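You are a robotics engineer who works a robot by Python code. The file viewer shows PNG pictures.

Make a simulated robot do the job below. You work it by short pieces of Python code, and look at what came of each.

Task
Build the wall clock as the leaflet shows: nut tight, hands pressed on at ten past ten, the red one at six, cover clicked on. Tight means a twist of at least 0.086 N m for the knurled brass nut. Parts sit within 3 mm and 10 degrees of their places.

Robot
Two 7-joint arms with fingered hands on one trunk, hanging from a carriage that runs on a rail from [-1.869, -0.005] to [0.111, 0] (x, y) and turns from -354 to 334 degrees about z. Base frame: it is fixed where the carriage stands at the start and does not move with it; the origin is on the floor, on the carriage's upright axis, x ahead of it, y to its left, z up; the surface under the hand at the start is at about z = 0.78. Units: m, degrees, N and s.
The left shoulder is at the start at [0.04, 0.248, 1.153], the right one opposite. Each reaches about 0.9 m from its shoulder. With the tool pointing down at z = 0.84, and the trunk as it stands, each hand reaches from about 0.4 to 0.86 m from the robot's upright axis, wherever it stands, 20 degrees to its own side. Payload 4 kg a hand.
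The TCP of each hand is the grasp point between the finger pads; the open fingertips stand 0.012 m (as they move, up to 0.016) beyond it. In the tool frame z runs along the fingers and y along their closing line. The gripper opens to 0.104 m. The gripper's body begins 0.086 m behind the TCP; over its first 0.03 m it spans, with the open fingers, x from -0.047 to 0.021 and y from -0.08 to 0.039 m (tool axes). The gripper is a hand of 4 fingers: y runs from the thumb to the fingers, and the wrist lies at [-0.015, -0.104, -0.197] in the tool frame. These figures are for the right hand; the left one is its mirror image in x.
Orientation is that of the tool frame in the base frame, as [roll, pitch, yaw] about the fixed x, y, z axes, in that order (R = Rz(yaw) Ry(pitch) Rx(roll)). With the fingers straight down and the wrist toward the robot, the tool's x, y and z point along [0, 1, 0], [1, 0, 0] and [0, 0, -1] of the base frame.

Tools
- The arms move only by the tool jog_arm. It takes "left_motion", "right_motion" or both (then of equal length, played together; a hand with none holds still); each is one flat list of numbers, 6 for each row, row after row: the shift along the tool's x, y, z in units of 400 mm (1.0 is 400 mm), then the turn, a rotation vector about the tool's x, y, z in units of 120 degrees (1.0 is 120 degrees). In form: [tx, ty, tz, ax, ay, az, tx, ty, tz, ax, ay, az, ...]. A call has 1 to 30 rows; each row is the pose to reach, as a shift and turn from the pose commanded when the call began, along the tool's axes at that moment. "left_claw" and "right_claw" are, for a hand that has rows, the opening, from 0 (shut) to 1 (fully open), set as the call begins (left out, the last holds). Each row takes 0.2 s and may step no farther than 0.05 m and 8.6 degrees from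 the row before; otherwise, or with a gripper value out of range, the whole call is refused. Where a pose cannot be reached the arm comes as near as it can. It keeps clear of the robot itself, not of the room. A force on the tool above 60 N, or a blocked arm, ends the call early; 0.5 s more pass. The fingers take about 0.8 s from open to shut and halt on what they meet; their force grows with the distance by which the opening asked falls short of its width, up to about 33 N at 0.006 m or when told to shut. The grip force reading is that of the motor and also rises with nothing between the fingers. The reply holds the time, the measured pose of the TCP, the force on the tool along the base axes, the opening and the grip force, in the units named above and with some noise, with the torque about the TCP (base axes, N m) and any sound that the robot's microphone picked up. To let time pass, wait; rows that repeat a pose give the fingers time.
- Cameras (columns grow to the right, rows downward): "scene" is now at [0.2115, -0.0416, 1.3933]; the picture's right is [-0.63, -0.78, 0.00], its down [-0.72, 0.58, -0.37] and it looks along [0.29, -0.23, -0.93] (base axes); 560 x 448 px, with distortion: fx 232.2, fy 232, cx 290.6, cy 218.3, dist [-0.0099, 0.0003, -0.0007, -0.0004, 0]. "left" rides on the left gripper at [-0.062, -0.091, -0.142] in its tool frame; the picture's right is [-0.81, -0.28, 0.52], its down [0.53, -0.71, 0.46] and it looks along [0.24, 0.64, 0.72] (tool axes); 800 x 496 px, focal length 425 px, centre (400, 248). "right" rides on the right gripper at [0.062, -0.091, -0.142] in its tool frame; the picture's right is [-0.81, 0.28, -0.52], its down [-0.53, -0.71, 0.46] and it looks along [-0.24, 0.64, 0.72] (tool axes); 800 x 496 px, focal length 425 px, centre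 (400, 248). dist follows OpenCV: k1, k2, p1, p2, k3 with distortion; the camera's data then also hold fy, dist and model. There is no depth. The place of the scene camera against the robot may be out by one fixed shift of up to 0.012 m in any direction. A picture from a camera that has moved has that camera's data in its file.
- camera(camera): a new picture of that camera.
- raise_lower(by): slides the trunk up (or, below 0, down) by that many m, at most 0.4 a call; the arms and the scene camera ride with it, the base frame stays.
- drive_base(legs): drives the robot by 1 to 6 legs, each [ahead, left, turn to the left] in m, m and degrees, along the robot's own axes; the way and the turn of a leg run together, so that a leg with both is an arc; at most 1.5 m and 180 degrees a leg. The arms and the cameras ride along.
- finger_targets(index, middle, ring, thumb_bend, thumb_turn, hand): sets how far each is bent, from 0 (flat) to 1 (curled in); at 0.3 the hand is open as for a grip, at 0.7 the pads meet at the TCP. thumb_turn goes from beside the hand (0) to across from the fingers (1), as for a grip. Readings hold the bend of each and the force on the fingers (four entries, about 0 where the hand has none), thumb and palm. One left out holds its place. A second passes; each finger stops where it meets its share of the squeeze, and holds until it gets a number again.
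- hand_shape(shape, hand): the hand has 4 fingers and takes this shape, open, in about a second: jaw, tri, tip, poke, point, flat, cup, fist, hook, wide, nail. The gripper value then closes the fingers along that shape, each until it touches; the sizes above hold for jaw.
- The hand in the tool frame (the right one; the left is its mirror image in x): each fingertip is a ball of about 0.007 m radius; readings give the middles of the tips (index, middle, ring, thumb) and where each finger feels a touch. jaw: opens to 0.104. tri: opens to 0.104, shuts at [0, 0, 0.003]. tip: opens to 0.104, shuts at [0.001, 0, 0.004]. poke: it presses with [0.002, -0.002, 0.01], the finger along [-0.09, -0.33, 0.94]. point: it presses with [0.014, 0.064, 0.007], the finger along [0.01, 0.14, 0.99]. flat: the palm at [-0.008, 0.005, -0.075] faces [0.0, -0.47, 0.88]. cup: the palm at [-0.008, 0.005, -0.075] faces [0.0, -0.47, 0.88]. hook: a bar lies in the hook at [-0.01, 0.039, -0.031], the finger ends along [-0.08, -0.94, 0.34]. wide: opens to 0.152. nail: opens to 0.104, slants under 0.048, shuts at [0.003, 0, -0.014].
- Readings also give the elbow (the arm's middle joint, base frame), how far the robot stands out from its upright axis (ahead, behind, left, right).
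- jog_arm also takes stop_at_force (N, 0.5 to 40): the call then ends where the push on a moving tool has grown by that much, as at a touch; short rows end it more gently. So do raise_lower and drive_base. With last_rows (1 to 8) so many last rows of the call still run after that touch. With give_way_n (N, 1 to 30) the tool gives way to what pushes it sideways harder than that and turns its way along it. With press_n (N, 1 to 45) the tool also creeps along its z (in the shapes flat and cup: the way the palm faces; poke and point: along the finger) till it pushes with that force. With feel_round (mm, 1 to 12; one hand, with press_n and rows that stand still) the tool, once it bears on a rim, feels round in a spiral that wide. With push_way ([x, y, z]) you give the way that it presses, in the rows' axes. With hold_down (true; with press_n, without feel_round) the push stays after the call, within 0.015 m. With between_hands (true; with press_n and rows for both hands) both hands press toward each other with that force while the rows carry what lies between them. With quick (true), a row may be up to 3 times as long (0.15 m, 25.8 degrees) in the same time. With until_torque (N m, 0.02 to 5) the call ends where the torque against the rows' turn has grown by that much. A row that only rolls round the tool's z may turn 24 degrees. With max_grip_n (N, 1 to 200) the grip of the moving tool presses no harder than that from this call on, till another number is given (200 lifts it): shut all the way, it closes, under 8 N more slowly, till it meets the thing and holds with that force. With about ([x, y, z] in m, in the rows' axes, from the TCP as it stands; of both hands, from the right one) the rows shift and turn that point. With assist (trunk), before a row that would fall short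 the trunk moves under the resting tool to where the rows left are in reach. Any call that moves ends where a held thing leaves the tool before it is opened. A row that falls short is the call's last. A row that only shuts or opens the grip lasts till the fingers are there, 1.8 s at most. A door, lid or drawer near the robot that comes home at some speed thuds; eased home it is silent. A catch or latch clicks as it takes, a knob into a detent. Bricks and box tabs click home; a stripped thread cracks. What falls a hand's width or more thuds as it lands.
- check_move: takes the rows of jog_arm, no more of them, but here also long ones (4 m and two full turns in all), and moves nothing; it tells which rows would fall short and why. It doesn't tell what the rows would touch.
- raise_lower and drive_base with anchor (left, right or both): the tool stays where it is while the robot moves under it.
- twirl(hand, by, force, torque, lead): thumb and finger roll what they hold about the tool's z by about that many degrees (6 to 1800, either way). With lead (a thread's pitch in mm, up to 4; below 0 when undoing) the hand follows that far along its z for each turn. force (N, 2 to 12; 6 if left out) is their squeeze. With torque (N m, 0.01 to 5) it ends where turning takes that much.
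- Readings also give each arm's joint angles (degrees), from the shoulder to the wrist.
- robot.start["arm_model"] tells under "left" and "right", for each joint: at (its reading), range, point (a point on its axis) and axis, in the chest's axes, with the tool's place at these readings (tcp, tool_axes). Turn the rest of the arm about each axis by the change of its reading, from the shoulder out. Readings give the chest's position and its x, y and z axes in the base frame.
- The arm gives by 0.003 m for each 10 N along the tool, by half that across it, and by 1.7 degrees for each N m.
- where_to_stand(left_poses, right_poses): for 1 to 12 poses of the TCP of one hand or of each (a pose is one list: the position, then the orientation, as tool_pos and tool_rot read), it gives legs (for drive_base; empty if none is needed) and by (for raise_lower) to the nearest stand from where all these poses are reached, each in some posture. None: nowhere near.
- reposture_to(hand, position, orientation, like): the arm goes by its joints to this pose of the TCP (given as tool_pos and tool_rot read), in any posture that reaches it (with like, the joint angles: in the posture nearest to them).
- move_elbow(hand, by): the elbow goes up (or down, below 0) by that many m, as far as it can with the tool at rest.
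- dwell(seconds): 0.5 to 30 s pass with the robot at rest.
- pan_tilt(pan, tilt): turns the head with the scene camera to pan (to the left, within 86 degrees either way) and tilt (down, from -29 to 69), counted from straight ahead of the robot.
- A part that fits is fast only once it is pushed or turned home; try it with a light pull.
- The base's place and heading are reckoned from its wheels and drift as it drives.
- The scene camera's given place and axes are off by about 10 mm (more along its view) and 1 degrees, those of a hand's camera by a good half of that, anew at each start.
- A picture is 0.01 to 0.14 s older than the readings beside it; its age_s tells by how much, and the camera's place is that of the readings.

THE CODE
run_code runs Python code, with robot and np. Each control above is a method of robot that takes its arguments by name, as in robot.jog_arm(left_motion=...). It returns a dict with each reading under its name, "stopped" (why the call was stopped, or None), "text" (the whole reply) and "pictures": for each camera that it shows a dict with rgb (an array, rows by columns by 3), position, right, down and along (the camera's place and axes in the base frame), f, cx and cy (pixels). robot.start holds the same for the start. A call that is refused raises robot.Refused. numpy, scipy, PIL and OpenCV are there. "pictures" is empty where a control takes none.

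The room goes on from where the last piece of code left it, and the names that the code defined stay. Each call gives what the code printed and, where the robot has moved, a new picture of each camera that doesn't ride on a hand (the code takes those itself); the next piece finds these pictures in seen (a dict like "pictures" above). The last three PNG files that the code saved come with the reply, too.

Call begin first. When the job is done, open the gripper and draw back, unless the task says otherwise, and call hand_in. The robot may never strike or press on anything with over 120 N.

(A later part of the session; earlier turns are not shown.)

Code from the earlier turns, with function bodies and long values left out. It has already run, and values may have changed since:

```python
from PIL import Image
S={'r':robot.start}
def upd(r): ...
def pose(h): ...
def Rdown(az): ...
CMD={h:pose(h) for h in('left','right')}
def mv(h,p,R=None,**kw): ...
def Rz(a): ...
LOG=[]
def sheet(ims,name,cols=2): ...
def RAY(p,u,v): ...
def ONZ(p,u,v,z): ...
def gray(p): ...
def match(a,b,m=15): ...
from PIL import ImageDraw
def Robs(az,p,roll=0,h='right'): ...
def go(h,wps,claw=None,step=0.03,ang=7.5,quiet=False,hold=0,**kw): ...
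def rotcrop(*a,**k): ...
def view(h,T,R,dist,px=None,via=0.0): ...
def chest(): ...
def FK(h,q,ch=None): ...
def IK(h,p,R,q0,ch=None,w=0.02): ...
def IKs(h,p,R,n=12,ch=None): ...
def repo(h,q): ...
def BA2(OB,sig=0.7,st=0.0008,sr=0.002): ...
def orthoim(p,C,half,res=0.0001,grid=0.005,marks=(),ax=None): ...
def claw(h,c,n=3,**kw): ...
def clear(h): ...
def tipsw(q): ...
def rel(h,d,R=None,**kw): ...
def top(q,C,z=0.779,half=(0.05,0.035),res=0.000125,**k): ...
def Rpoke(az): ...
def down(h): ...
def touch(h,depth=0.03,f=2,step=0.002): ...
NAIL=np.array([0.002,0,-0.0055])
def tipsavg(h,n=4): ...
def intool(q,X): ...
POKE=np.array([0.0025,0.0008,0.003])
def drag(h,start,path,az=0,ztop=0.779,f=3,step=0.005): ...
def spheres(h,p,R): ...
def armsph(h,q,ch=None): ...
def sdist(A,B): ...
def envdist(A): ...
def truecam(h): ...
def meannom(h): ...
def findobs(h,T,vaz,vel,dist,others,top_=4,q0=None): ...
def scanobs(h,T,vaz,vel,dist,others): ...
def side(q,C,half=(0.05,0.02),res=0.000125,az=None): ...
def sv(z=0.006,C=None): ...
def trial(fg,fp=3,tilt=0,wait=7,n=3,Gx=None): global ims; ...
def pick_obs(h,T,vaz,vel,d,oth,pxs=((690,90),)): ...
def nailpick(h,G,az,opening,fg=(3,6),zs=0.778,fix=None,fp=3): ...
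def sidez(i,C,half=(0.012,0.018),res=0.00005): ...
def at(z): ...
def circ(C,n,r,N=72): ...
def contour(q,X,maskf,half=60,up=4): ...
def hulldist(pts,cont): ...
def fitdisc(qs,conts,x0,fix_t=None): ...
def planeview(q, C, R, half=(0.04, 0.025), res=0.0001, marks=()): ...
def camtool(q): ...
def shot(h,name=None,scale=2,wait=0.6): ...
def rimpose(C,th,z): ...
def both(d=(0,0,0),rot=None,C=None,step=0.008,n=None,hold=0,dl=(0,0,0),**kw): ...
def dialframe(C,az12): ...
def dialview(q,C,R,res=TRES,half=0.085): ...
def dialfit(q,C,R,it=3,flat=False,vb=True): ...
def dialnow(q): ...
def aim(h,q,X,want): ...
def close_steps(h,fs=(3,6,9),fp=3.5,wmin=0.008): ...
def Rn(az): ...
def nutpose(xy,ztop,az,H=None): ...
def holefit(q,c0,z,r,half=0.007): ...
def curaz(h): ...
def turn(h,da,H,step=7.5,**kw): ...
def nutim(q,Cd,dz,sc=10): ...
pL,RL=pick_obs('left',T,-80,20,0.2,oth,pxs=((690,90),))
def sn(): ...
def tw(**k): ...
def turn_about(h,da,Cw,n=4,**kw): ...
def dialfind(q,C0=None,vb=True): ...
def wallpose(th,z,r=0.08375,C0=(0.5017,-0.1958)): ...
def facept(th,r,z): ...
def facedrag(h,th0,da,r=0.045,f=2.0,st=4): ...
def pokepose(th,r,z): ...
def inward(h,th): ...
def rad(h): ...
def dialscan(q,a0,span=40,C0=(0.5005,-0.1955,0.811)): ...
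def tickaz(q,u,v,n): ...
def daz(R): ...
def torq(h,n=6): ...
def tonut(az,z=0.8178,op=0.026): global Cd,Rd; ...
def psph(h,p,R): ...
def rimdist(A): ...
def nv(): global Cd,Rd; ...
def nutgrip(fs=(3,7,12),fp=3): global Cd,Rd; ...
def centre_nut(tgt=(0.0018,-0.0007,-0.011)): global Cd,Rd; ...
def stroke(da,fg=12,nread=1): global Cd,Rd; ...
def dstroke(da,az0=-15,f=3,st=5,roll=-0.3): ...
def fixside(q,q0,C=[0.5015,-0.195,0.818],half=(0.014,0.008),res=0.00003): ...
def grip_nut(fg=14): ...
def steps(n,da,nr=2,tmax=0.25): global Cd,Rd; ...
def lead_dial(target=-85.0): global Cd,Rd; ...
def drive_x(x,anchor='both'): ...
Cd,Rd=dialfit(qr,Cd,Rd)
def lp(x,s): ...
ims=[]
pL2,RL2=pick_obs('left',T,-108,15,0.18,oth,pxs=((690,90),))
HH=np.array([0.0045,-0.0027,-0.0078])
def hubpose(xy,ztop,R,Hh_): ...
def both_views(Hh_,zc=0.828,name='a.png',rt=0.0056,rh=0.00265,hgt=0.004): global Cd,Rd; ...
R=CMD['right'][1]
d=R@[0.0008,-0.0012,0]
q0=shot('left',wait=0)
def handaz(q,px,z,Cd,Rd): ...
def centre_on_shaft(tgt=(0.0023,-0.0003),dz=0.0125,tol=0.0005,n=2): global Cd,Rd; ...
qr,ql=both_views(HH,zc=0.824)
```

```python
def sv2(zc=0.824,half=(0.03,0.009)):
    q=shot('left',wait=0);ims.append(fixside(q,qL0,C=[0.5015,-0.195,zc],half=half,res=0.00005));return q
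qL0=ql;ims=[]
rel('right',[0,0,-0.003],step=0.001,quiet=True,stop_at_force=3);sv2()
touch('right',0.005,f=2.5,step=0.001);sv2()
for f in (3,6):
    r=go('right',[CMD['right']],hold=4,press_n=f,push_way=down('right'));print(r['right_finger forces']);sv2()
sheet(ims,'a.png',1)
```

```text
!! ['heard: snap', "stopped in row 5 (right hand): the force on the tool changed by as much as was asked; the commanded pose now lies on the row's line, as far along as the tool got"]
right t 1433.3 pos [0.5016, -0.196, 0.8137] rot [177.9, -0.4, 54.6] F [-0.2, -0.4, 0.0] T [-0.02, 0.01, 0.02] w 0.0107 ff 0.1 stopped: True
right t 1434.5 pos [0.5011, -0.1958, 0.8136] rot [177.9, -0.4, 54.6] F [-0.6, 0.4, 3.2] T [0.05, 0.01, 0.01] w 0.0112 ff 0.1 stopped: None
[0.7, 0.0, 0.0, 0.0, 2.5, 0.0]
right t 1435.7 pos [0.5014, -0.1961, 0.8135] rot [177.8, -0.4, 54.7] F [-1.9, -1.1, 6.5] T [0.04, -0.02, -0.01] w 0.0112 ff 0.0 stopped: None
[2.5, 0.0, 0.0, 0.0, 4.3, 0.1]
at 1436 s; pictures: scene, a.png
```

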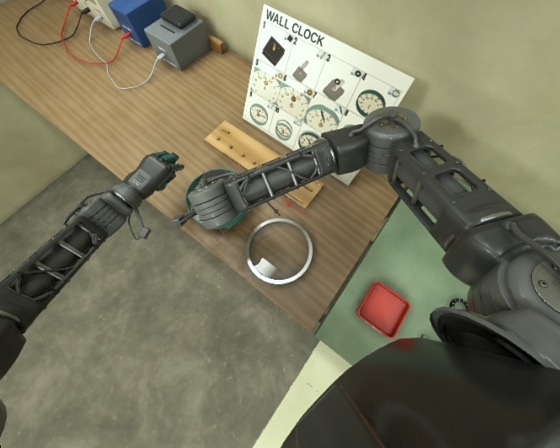

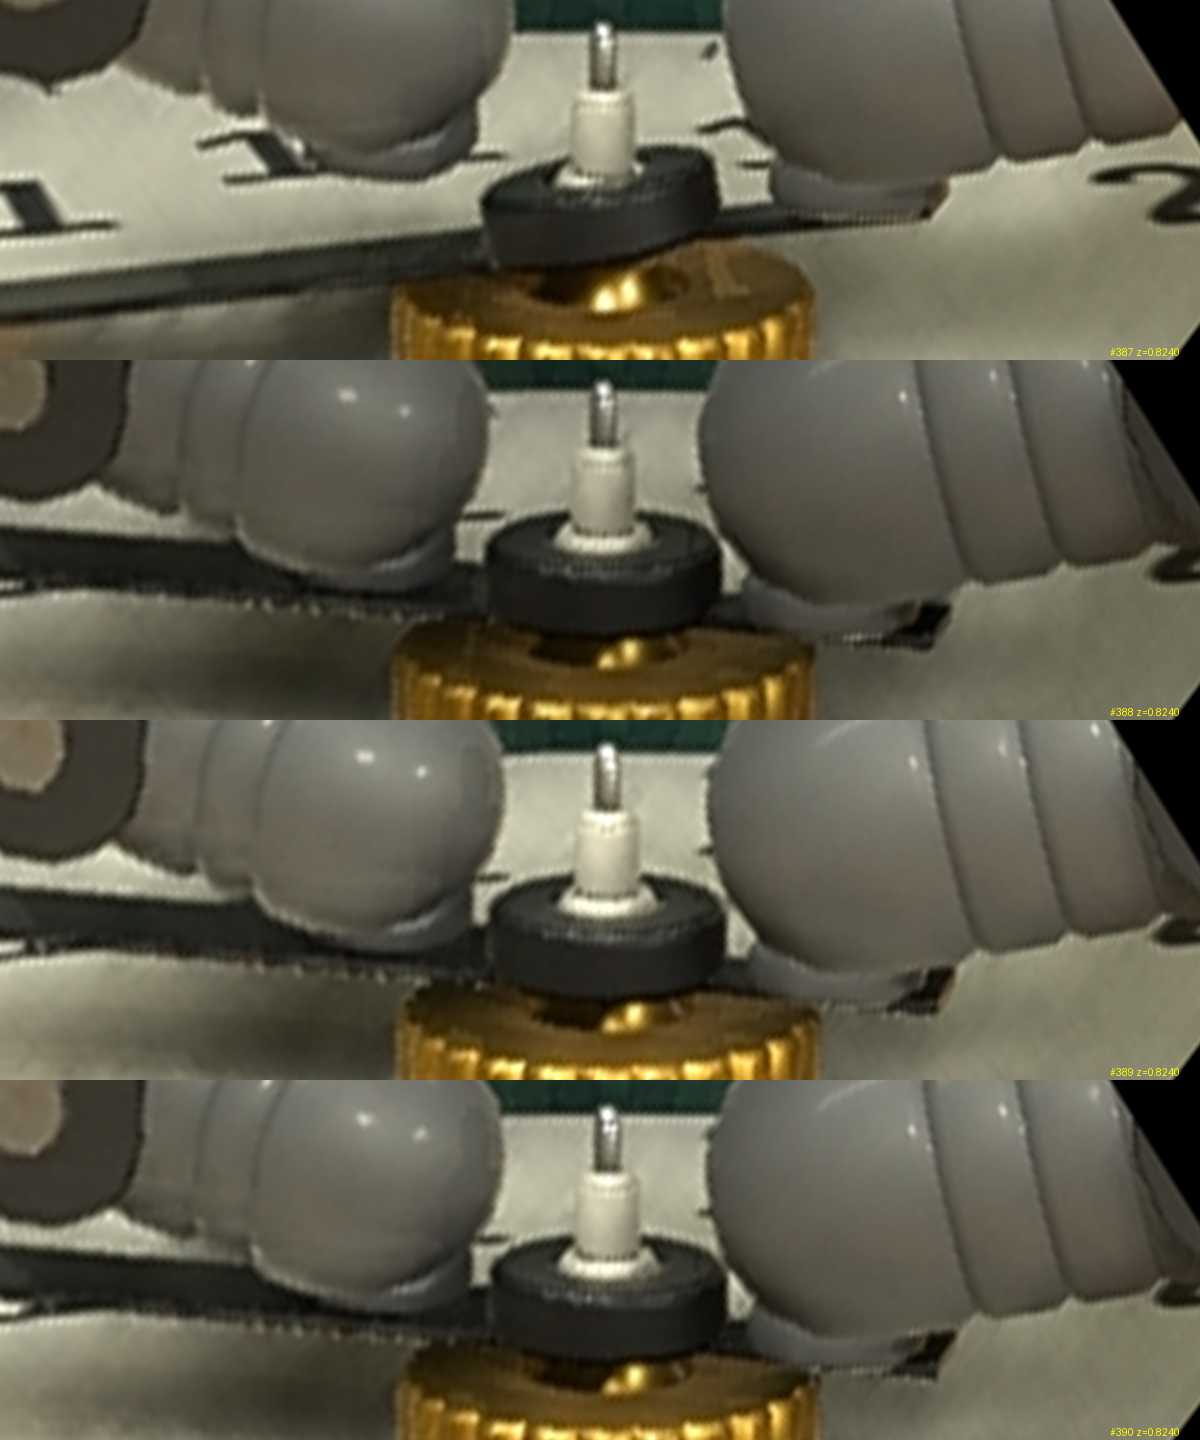

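```python
ims=[]
r=go('right',[CMD['right']],hold=3,press_n=10,push_way=down('right'));sv2()
rel('right',[0,0,0.008],step=0.002,quiet=True)
rel('right',[0,0,0.027],step=0.008,quiet=True);sv2()
sheet(ims,'a.png',1)
mv('right',[0.505,-0.245,0.86],Rdown(-10),step=0.015)
qr=shot('right');Cd,Rd=dialfit(qr,Cd,Rd)
orthoim(qr,Cd+[0.0,0.0,0.0085],(0.06,0.05),0.00012).save('b.png')
```

```text
right t 1436.8 pos [0.5016, -0.196, 0.8133] rot [177.7, -0.5, 54.7] F [-2.3, -0.8, 10.1] T [0.06, 0.02, 0.01] w 0.0113 ff 0.0 stopped: None
right t 1440.5 pos [0.5039, -0.2439, 0.8553] rot [-179.7, 0.3, 79.6] F [0.0, 0.7, 0.5] T [-0.01, 0.02, 0.0] w 0.0121 ff 0.0 stopped: None
dial [ 0.5026 -0.1955  0.8104] 12 at az -89.8 normal [-0.3   0.43] n 12 rms 0.11
at 1441 s; pictures: scene, a.png, b.png
```

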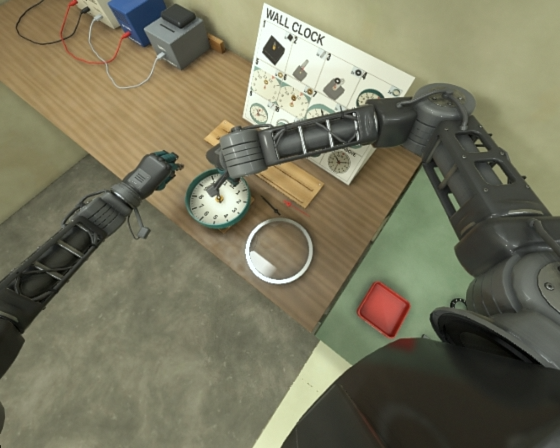

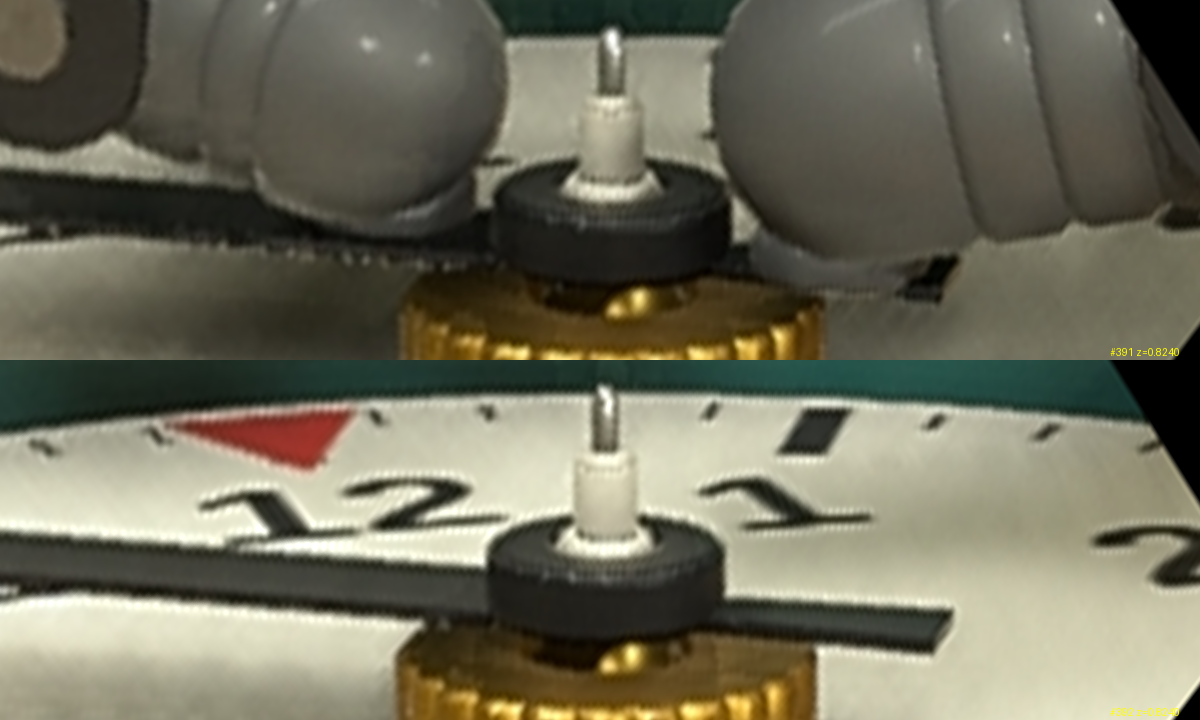

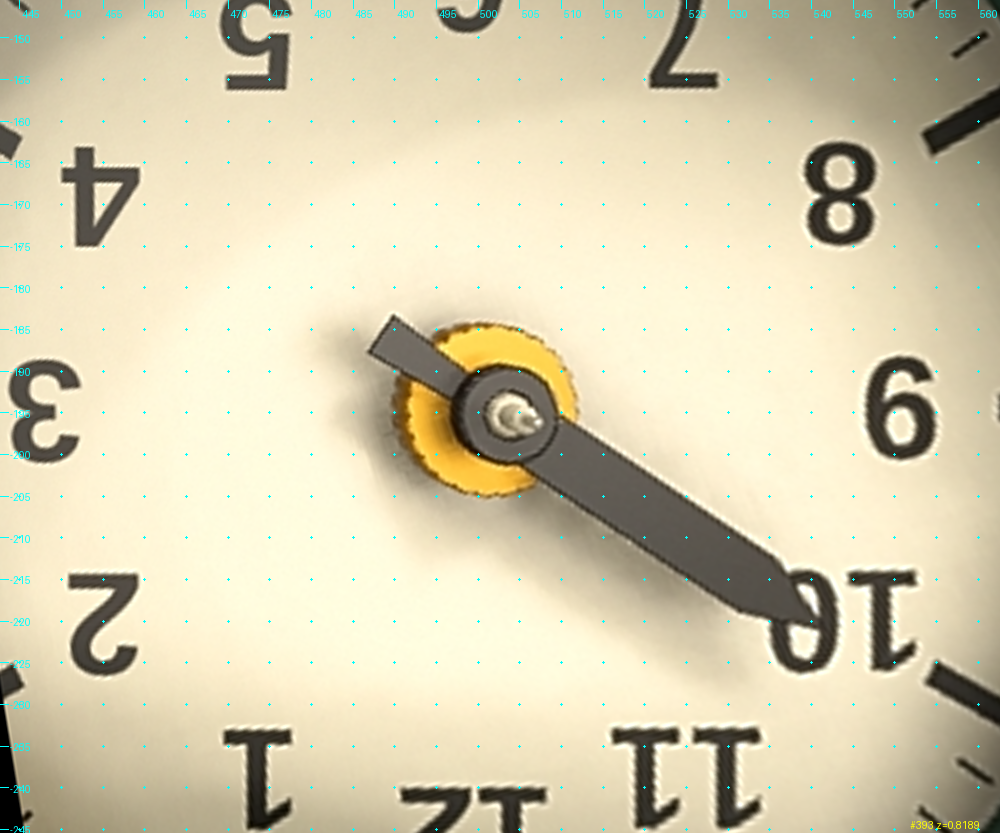

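```python
go('left',[(pL2+[0.02,0.05,0.03],RL2),(pL+[0.05,0.12,0.07],RL)],step=0.02);print(S['r']['left_joint angles'])
go('right',[([0.44,-0.30,0.86],Rdown(-10)),([0.385,-0.31,0.83],Rdown(-10))],step=0.02);clear('right')
qa=shot('right','a.png')
top(qa,[0.36,-0.29],z=0.7805,half=(0.085,0.045),res=0.00012).save('b.png')
```

```text
left t 1444.0 pos [0.6632, 0.0105, 0.9148] rot [143.9, -14.3, 30.4] F [0.3, 0.5, 0.7] T [-0.03, 0.01, -0.01] w 0.0003 ff 0.0 stopped: None
[88.2, 57.4, -106.0, 98.2, 55.9, 1.0, 15.5]
right t 1446.5 pos [0.3829, -0.3098, 0.8266] rot [-179.7, 0.3, 79.5] F [0.4, -0.5, 1.0] T [0.0, -0.03, -0.04] w 0.0121 ff 0.0 stopped: None
right q [66.9, 66.5, -86.1, 131.3, 36.7, -68.5, 71.5] elbow [ 0.042 -0.563  1.075] leaflet dist 0.200 min z 1.024
at 1447 s; pictures: scene, a.png, b.png
```

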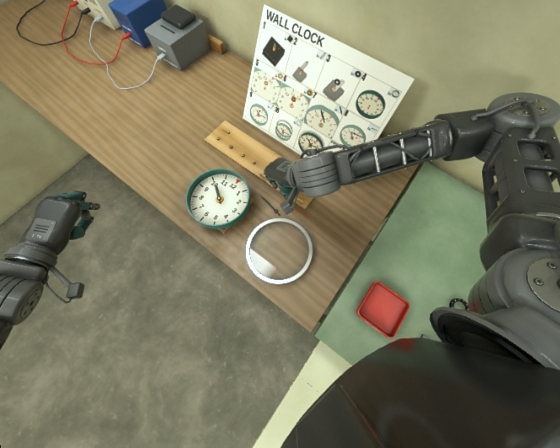

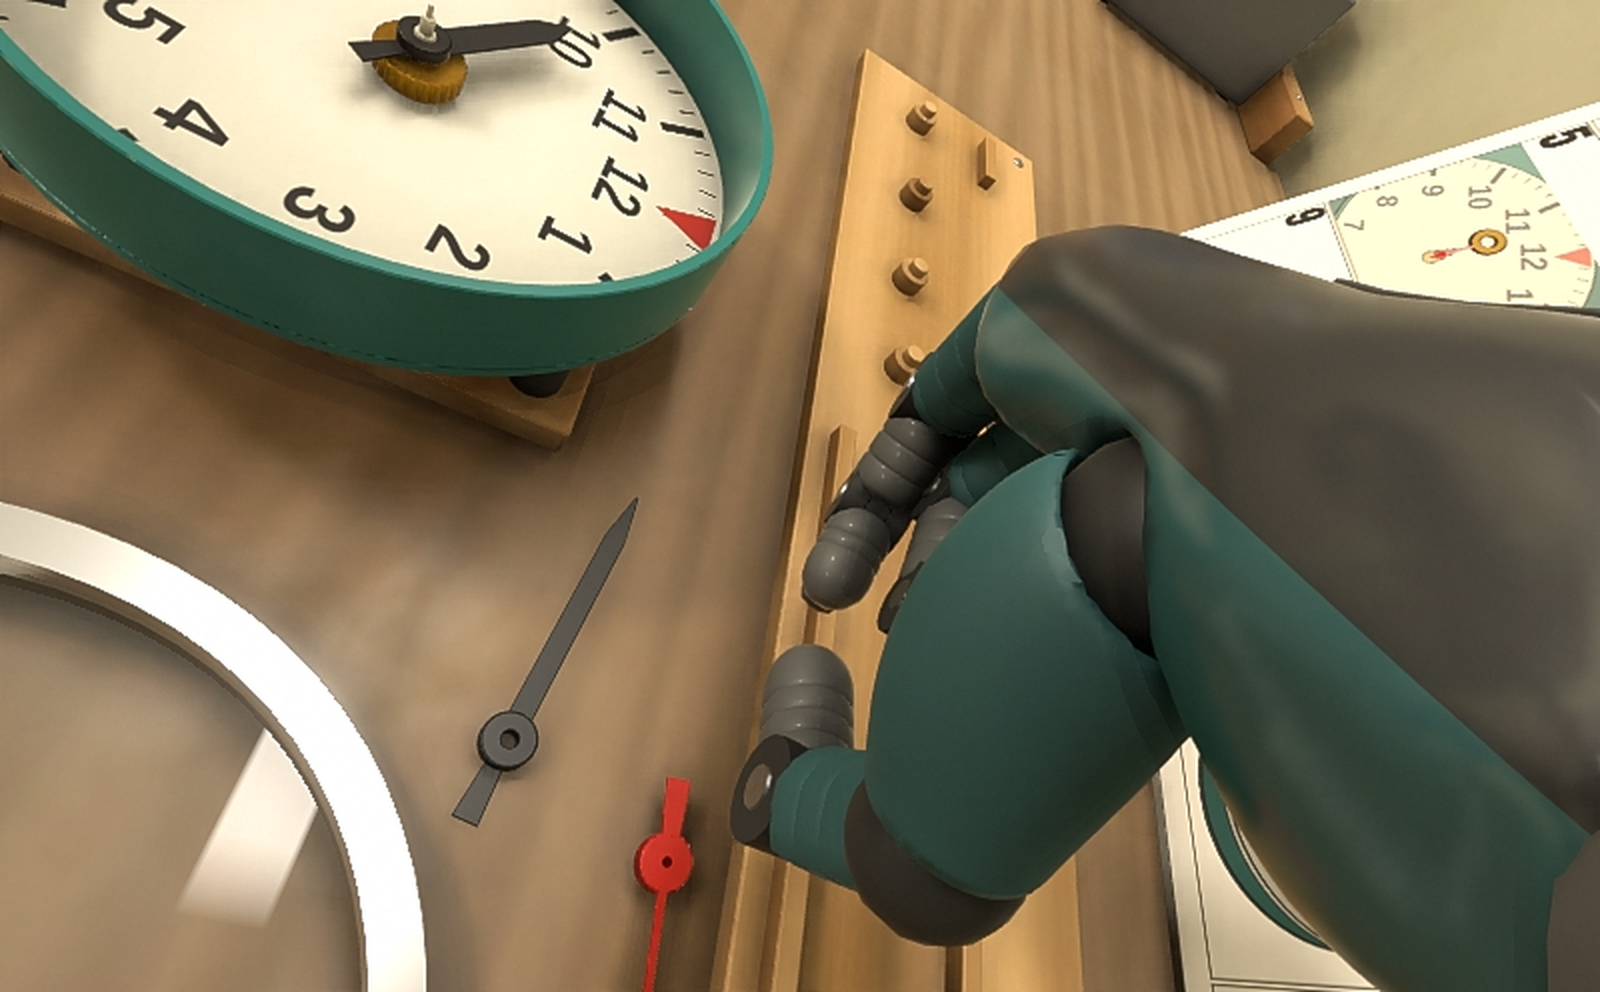

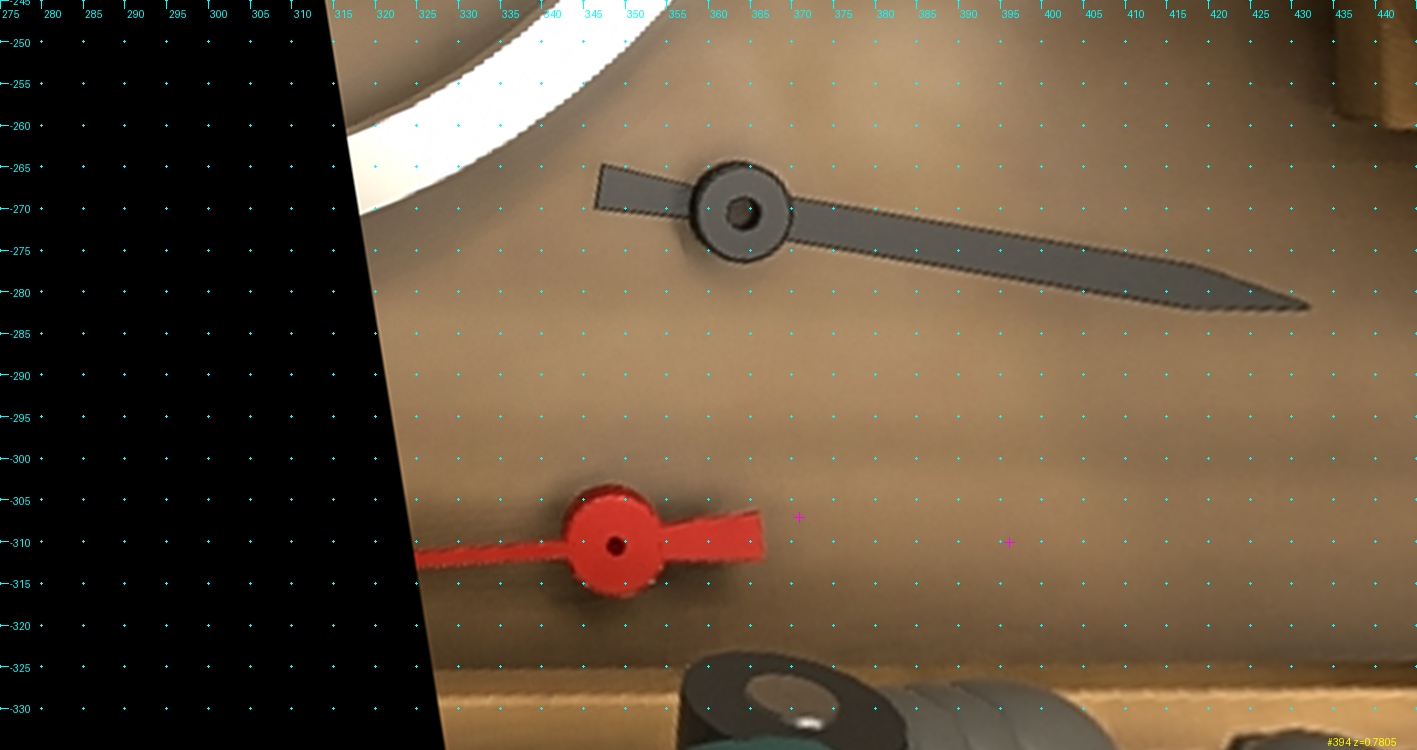

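```python
rel('right',[0,0,0.02],quiet=True)
upd(robot.hand_shape(shape='poke',hand='right'))
CMD['right']=pose('right')
def drag2(start,ztop,path,az=-10,f=2,look=True):
    RP=Rpoke(az);s=np.array([start[0],start[1],ztop+0.007])
    mv('right',s+[0,0,0.035]-RP@POKE,RP,step=0.02,quiet=True)
    mv('right',s+[0,0,0.010]-RP@POKE,RP,step=0.01,quiet=True)
    q=shot('right',wait=0.3);clear('right');print(tipsw(q)[0]);return q
qb=drag2([0.364,-0.2704],0.7815,None)
top(qb,[0.364,-0.2704],z=0.7813,half=(0.04,0.025),res=0.0001).save('a.png')
```

```text
right q [54.9, 65.5, -93.0, 138.9, -2.9, -70.5, 90.4] elbow [ 0.029 -0.557  1.042] leaflet dist 0.215 min z 0.956
[ 0.3622 -0.2721  0.7984]
at 1452 s; pictures: scene, a.png
```

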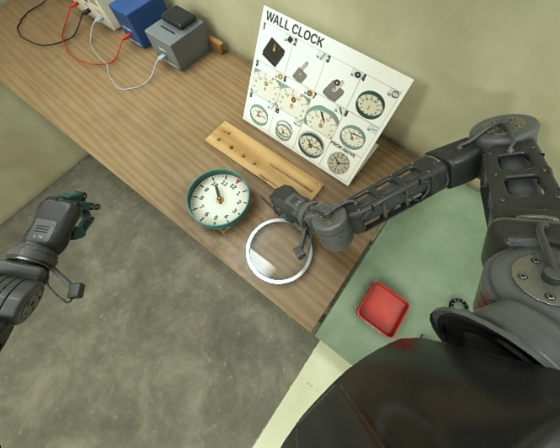

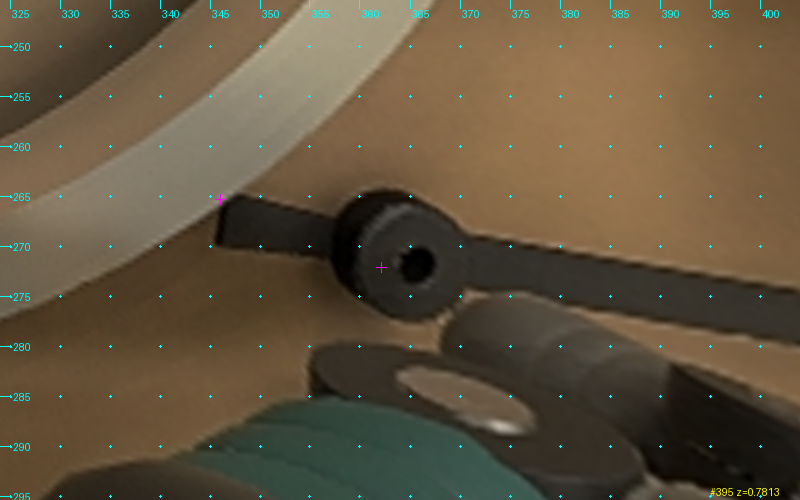

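```python
rel('right',[0.0008,0.0007,-0.003],quiet=True)
touch('right',0.012,f=2.3,step=0.0015)
r=go('right',[CMD['right']],hold=3,press_n=2,push_way=down('right'));print(r['right_finger forces'])
p0=CMD['right'][0]
r=go('right',[(p0+[0.032,-0.021,0],None)],step=0.004,press_n=2,push_way=down('right'),hold=1)
q2=shot('right',wait=0)
rel('right',[0,0,0.01],step=0.004,quiet=True);rel('right',[0,-0.02,0.03],quiet=True)
q3=shot('right')
sheet([top(q,[0.40,-0.29],z=0.7813,half=(0.075,0.035)) for q in (q2,q3)],'a.png',1)
```

```text
!! ["stopped in row 5 (right hand): the force on the tool changed by as much as was asked; the commanded pose now lies on the row's line, as far along as the tool got"]
right t 1454.0 pos [0.3637, -0.2723, 0.7935] rot [162.2, -0.3, 80.0] F [-0.4, 0.4, 0.3] T [0.0, 0.0, -0.01] w 0.0 ff 0.0 stopped: True
right t 1455.0 pos [0.3629, -0.2719, 0.7935] rot [162.1, -0.3, 80.0] F [0.8, -0.2, 2.8] T [0.01, -0.02, 0.01] w 0.0 ff 0.1 stopped: None
[1.8, 0.0, 0.1, 0.0, 0.1, 0.1]
right t 1457.4 pos [0.3941, -0.2934, 0.7922] rot [162.1, -0.3, 80.0] F [-0.6, 0.0, 2.2] T [0.0, -0.05, -0.04] w 0.0 ff 0.1 stopped: None
at 1460 s; pictures: scene, a.png
```

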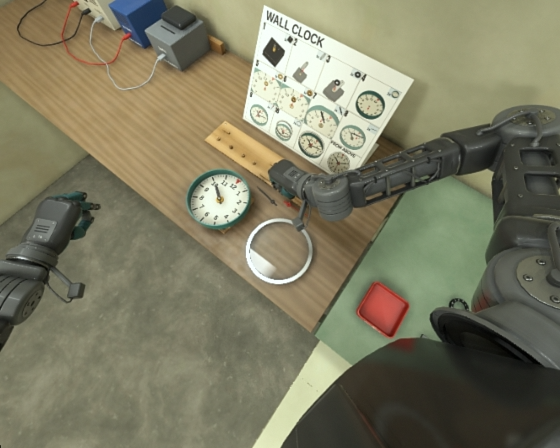

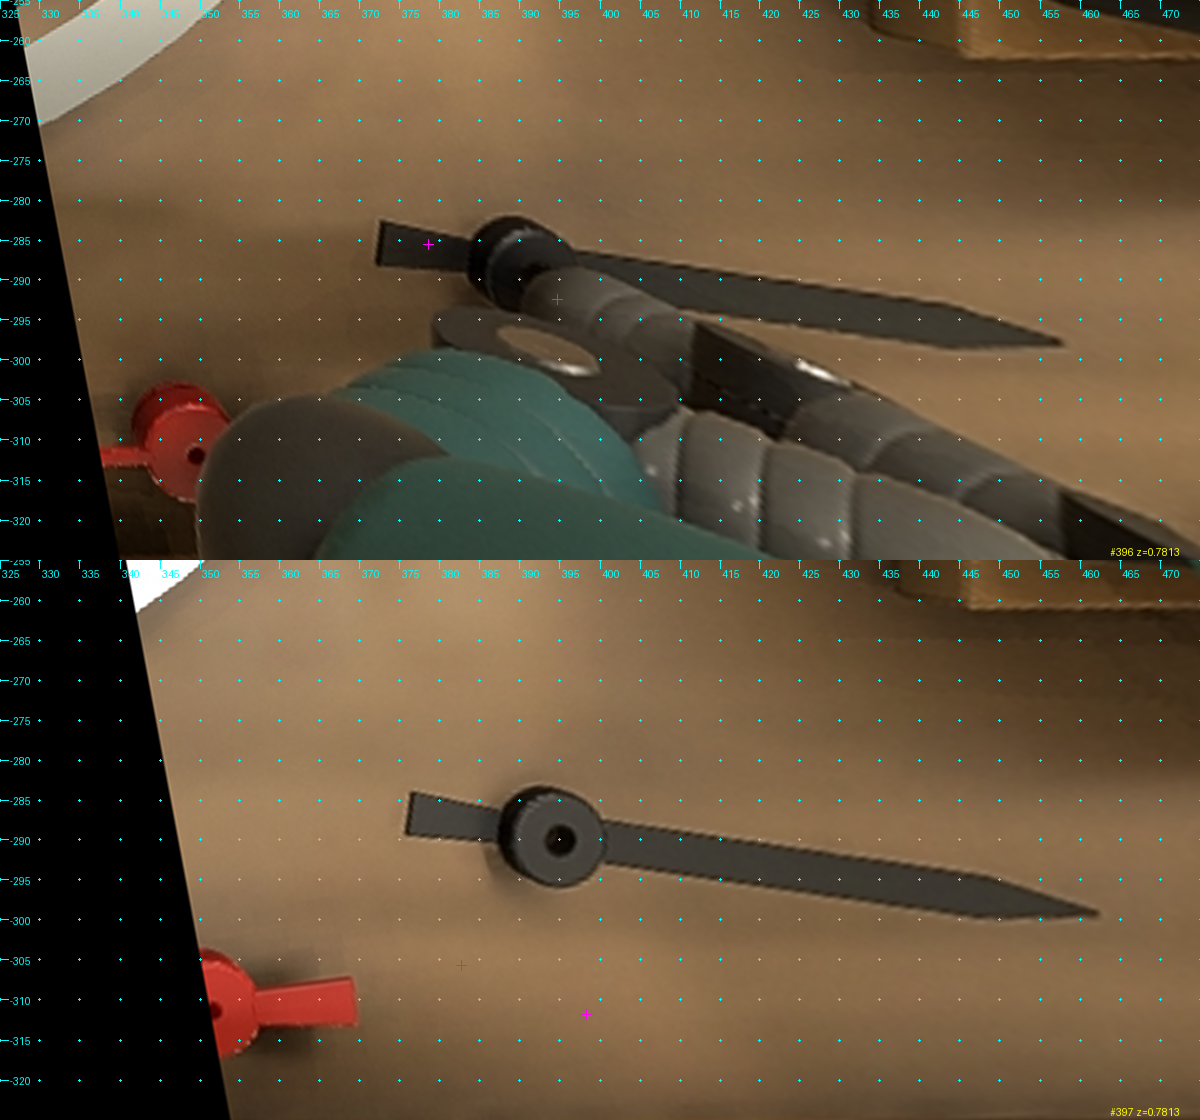

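```python
upd(robot.hand_shape(shape='nail',hand='right'))
claw('right',0.014/0.104,n=3,max_grip_n=10)
CMD['right']=pose('right')
azm=-8.2;Gm=np.array([0.3935,-0.2895,0.7788]);Rg=Rn(azm)
mv('right',Gm+[0,0,0.03]-Rg@NAIL,Rg,step=0.015,quiet=True)
mv('right',Gm+[0,0,0.007]-Rg@NAIL,Rg,step=0.008);clear('right')
qb=shot('right')
top(qb,Gm,z=0.7815,half=(0.025,0.015),res=0.00005).save('a.png')
```

```text
right t 1465.6 pos [0.3937, -0.2901, 0.7812] rot [178.2, 0.1, 81.8] F [0.5, -0.4, -0.2] T [0.0, -0.02, -0.02] w 0.0145 ff 0.0 stopped: None
right q [61.6, 61.7, -89.0, 127.1, 26.5, -64.6, 74.7] elbow [ 0.059 -0.551  1.052] leaflet dist 0.187 min z 0.974
at 1466 s; pictures: scene, a.png
```

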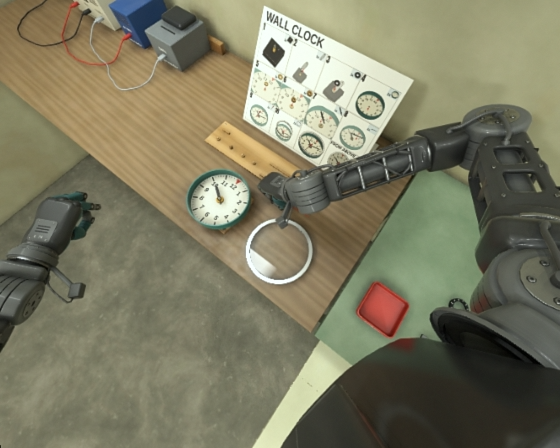

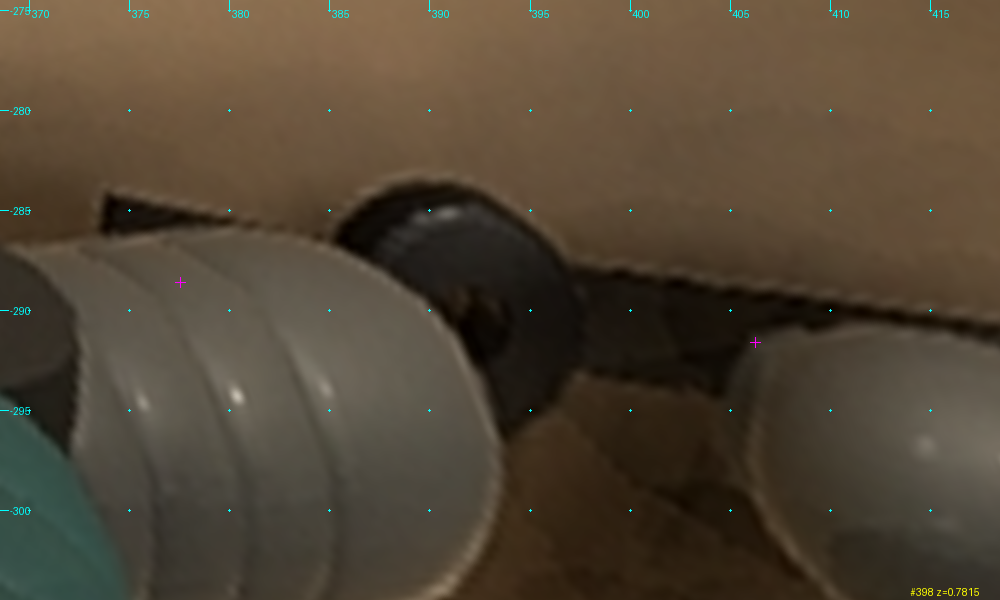

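```python
def ontool(q,u,v,tz):
    o,d=RAY(q,u,v);o=intool(q,o);d=q['tR'].T@d;return o+d*(tz-o[2])/d[2]
def toolview(q,tz,half=(0.014,0.012),res=0.00004,marks=(),r=(0.0057,0.002)):
    R=q['tR'];Cc=q['tp']+R@[0,0,tz];ex,ey=R[:,1],R[:,0]
    im=orthoim(q,Cc,half,res,ax=(ex,ey));im=im.point(lambda v:int(255*(v/255)**0.6));d=ImageDraw.Draw(im)
    f=lambda x,y:((y+half[0])/res,(half[1]-x)/res)
    for a in np.arange(-0.014,0.0141,0.002):
        for b in np.arange(-0.014,0.0141,0.002):
            u,v=f(a,b);k=5 if abs(a)+abs(b)<1e-6 else 1;d.line([(u-k,v),(u+k,v)],fill=(0,255,255));d.line([(u,v-k),(u,v+k)],fill=(0,255,255))
        d.text((2,f(a,0)[1]-5),'x%d'%round(a*1000),fill=(0,255,255));d.text((f(0,a)[0]-6,2),'y%d'%round(a*1000),fill=(0,255,255))
    for m in marks:
        u,v=f(m[0],m[1]);d.line([(u-5,v),(u+5,v)],fill=(255,0,255));d.line([(u,v-5),(u,v+5)],fill=(255,0,255))
        for rr in r:
            for t in np.linspace(0,6.283,48): d.point([(u+rr/res*np.cos(t),v+rr/res*np.sin(t))],fill=(0,255,0))
    return im
d=aim('right',qb,[0.3921,-0.2908,0.7815],(0.0018,-0.0005))
rel('right',d,quiet=True)
touch('right',0.010,f=2.5,step=0.0015)
r=go('right',[CMD['right']],hold=2,press_n=2,push_way=down('right'));print(r['right_finger forces'])
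q0=shot('right',wait=0)
sheet([toolview(q,-0.0075,marks=[(0.0018,-0.0005)]) for q in (q0,LOG[371],LOG[372],LOG[376])],'a.png',2)
```

```text
shift [-0.0845  0.0536  0.    ]
  !! ["stopped in row 7 (right hand): the force on the tool changed by as much as was asked; the commanded pose now lies on the row's line, as far along as the tool got"]
right t 1468.3 pos [0.3923, -0.2905, 0.7732] rot [178.2, 0.1, 81.8] F [-0.1, 0.1, 1.9] T [0.01, 0.01, -0.02] w 0.0145 ff 0.1 stopped: True
right t 1469.4 pos [0.3921, -0.2904, 0.7731] rot [178.2, 0.0, 81.8] F [0.5, 1.1, 2.8] T [0.0, 0.03, -0.01] w 0.0146 ff 0.0 stopped: None
[0.0, 0.0, 0.0, 0.0, 2.5, 0.0]
at 1469 s; pictures: scene, a.png
```

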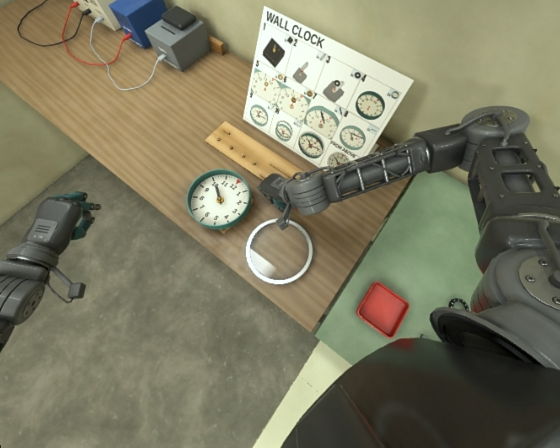

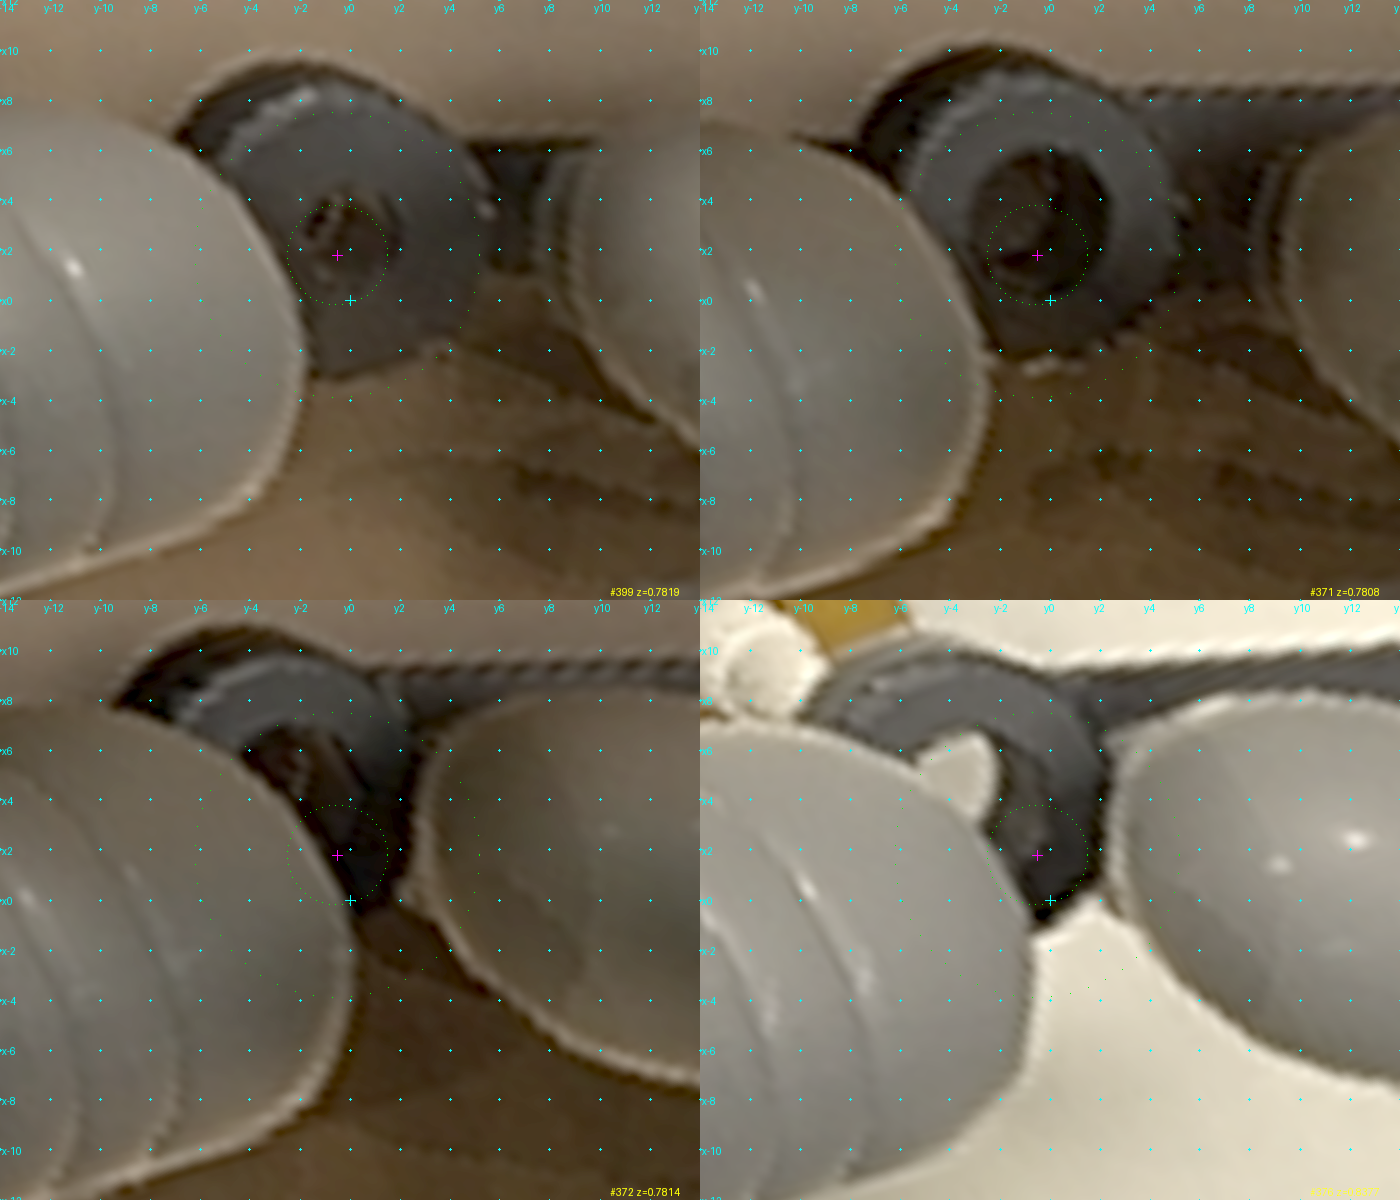

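```python
ok=close_steps('right',(3,6),3.0,0.002)
q1=shot('right',wait=0)
rel('right',[0,0,0.006],step=0.003)
q2=shot('right',wait=0)
sheet([toolview(q,-0.0075,marks=[(0.003,-0.002)]) for q in (q1,q2)],'a.png',2)
print(S['r']['right_finger forces'])
Rg2=Rz(-52-azm)@Rg;G2=np.array([0.655,-0.222,0.7788])
qq,e=IK('right',G2-Rg2@NAIL,Rg2,np.array(S['r']['right_joint angles']),w=0.3);print(qq.round(),e)
```

```text
w 0.0074 [2.8, 0.1, 0.1, 0.1, 3.0, 0.0]
w 0.0063 [4.9, 0.0, 0.1, 0.0, 4.8, 0.0]
right t 1474.1 pos [0.3924, -0.2911, 0.7791] rot [178.2, 0.1, 81.8] F [0.6, 0.4, 0.0] T [0.0, 0.02, -0.01] w 0.0056 ff 6.0 stopped: None
[5.7, 0.0, 0.1, 0.0, 5.6, 0.0]
[ 69.   3. -82.  50.  30. -81.  91.] 0.02610467667252158
at 1474 s; pictures: scene, a.png
```

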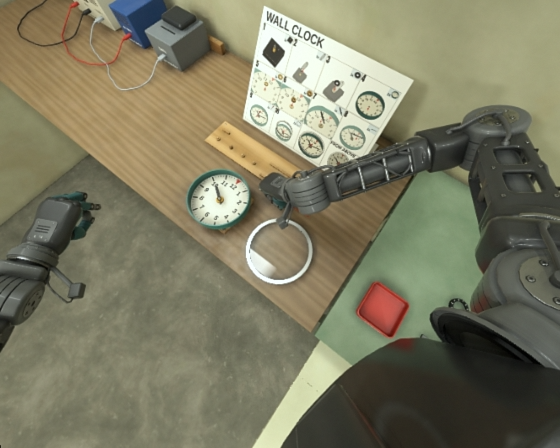

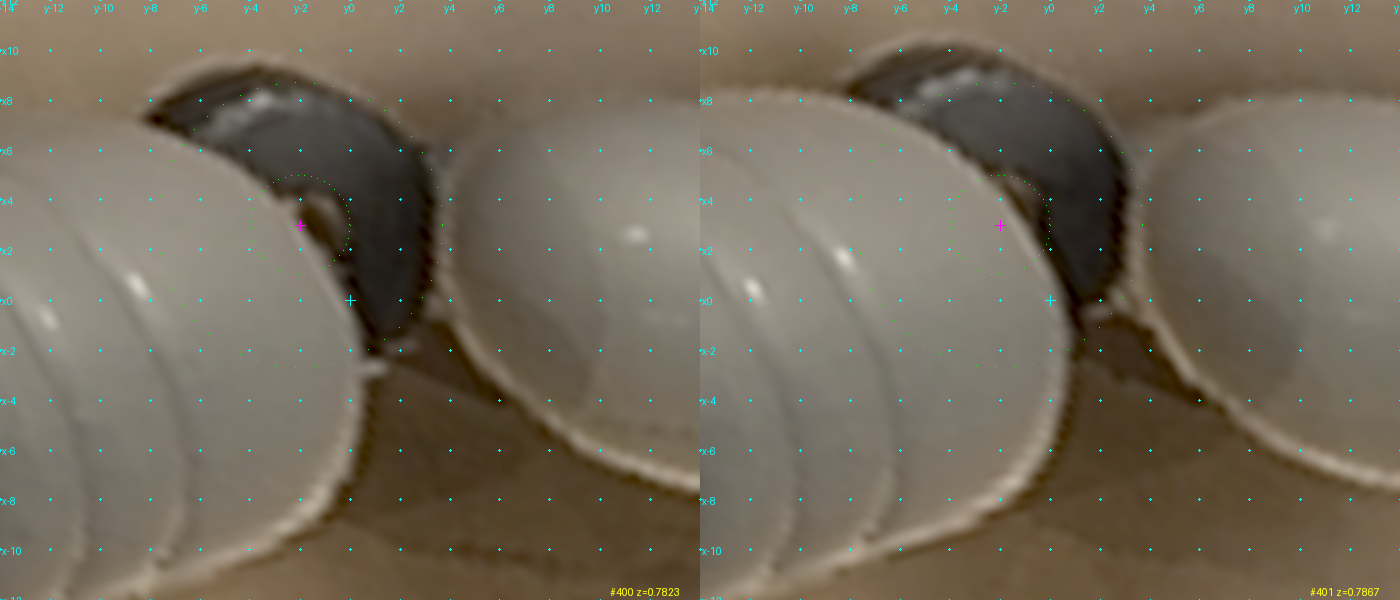

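```python
w=lambda x,y,z,R:(np.array([x,y,z])-R@NAIL,R)
Rm0=Rz(8.2)@Rg
go('right',[w(0.395,-0.297,0.812,Rg),w(0.43,-0.325,0.815,Rm0),w(0.60,-0.325,0.815,Rm0),w(0.645,-0.27,0.815,Rg),w(0.655,-0.222,0.805,Rg2),w(0.655,-0.222,0.785,Rg2)],step=0.03)
touch('right',0.012,f=2.5,step=0.002)
q1=shot('right',wait=0)
claw('right',0.014/0.104,n=3)
rel('right',[0,0,0.008],step=0.004,quiet=True);rel('right',[0,0,0.03],quiet=True);clear('right')
Rg3=Rn(38)
mv('right',np.array([0.675,-0.24,0.82])-Rg3@NAIL,Rg3,step=0.02)
q3=shot('right','b.png')
top(q3,[0.67,-0.245],z=0.7787,half=(0.05,0.05),res=0.0001).save('a.png')
```

```text
right t 1478.4 pos [0.6537, -0.2224, 0.7778] rot [178.3, 0.3, 38.3] F [0.0, 0.0, 0.1] T [0.0, -0.01, -0.02] w 0.0052 ff 3.1 stopped: None
  !! ["stopped in row 4 (right hand): the force on the tool changed by as much as was asked; the commanded pose now lies on the row's line, as far along as the tool got"]
right t 1479.7 pos [0.6546, -0.2231, 0.7752] rot [178.3, 0.3, 38.4] F [0.4, 0.1, 0.5] T [0.0, 0.0, 0.03] w 0.0056 ff 3.3 stopped: True
right q [73.6, 5.2, -83.7, 53.9, 35.0, -83.8, 91.2] elbow [ 0.272 -0.322  1.049] leaflet dist 0.280 min z 1.005
right t 1486.2 pos [0.6753, -0.2405, 0.8145] rot [177.9, 0.2, 127.8] F [0.2, -0.1, 0.5] T [0.01, -0.01, 0.02] w 0.0137 ff 0.1 stopped: None
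at 1487 s; pictures: scene, b.png, a.png
```

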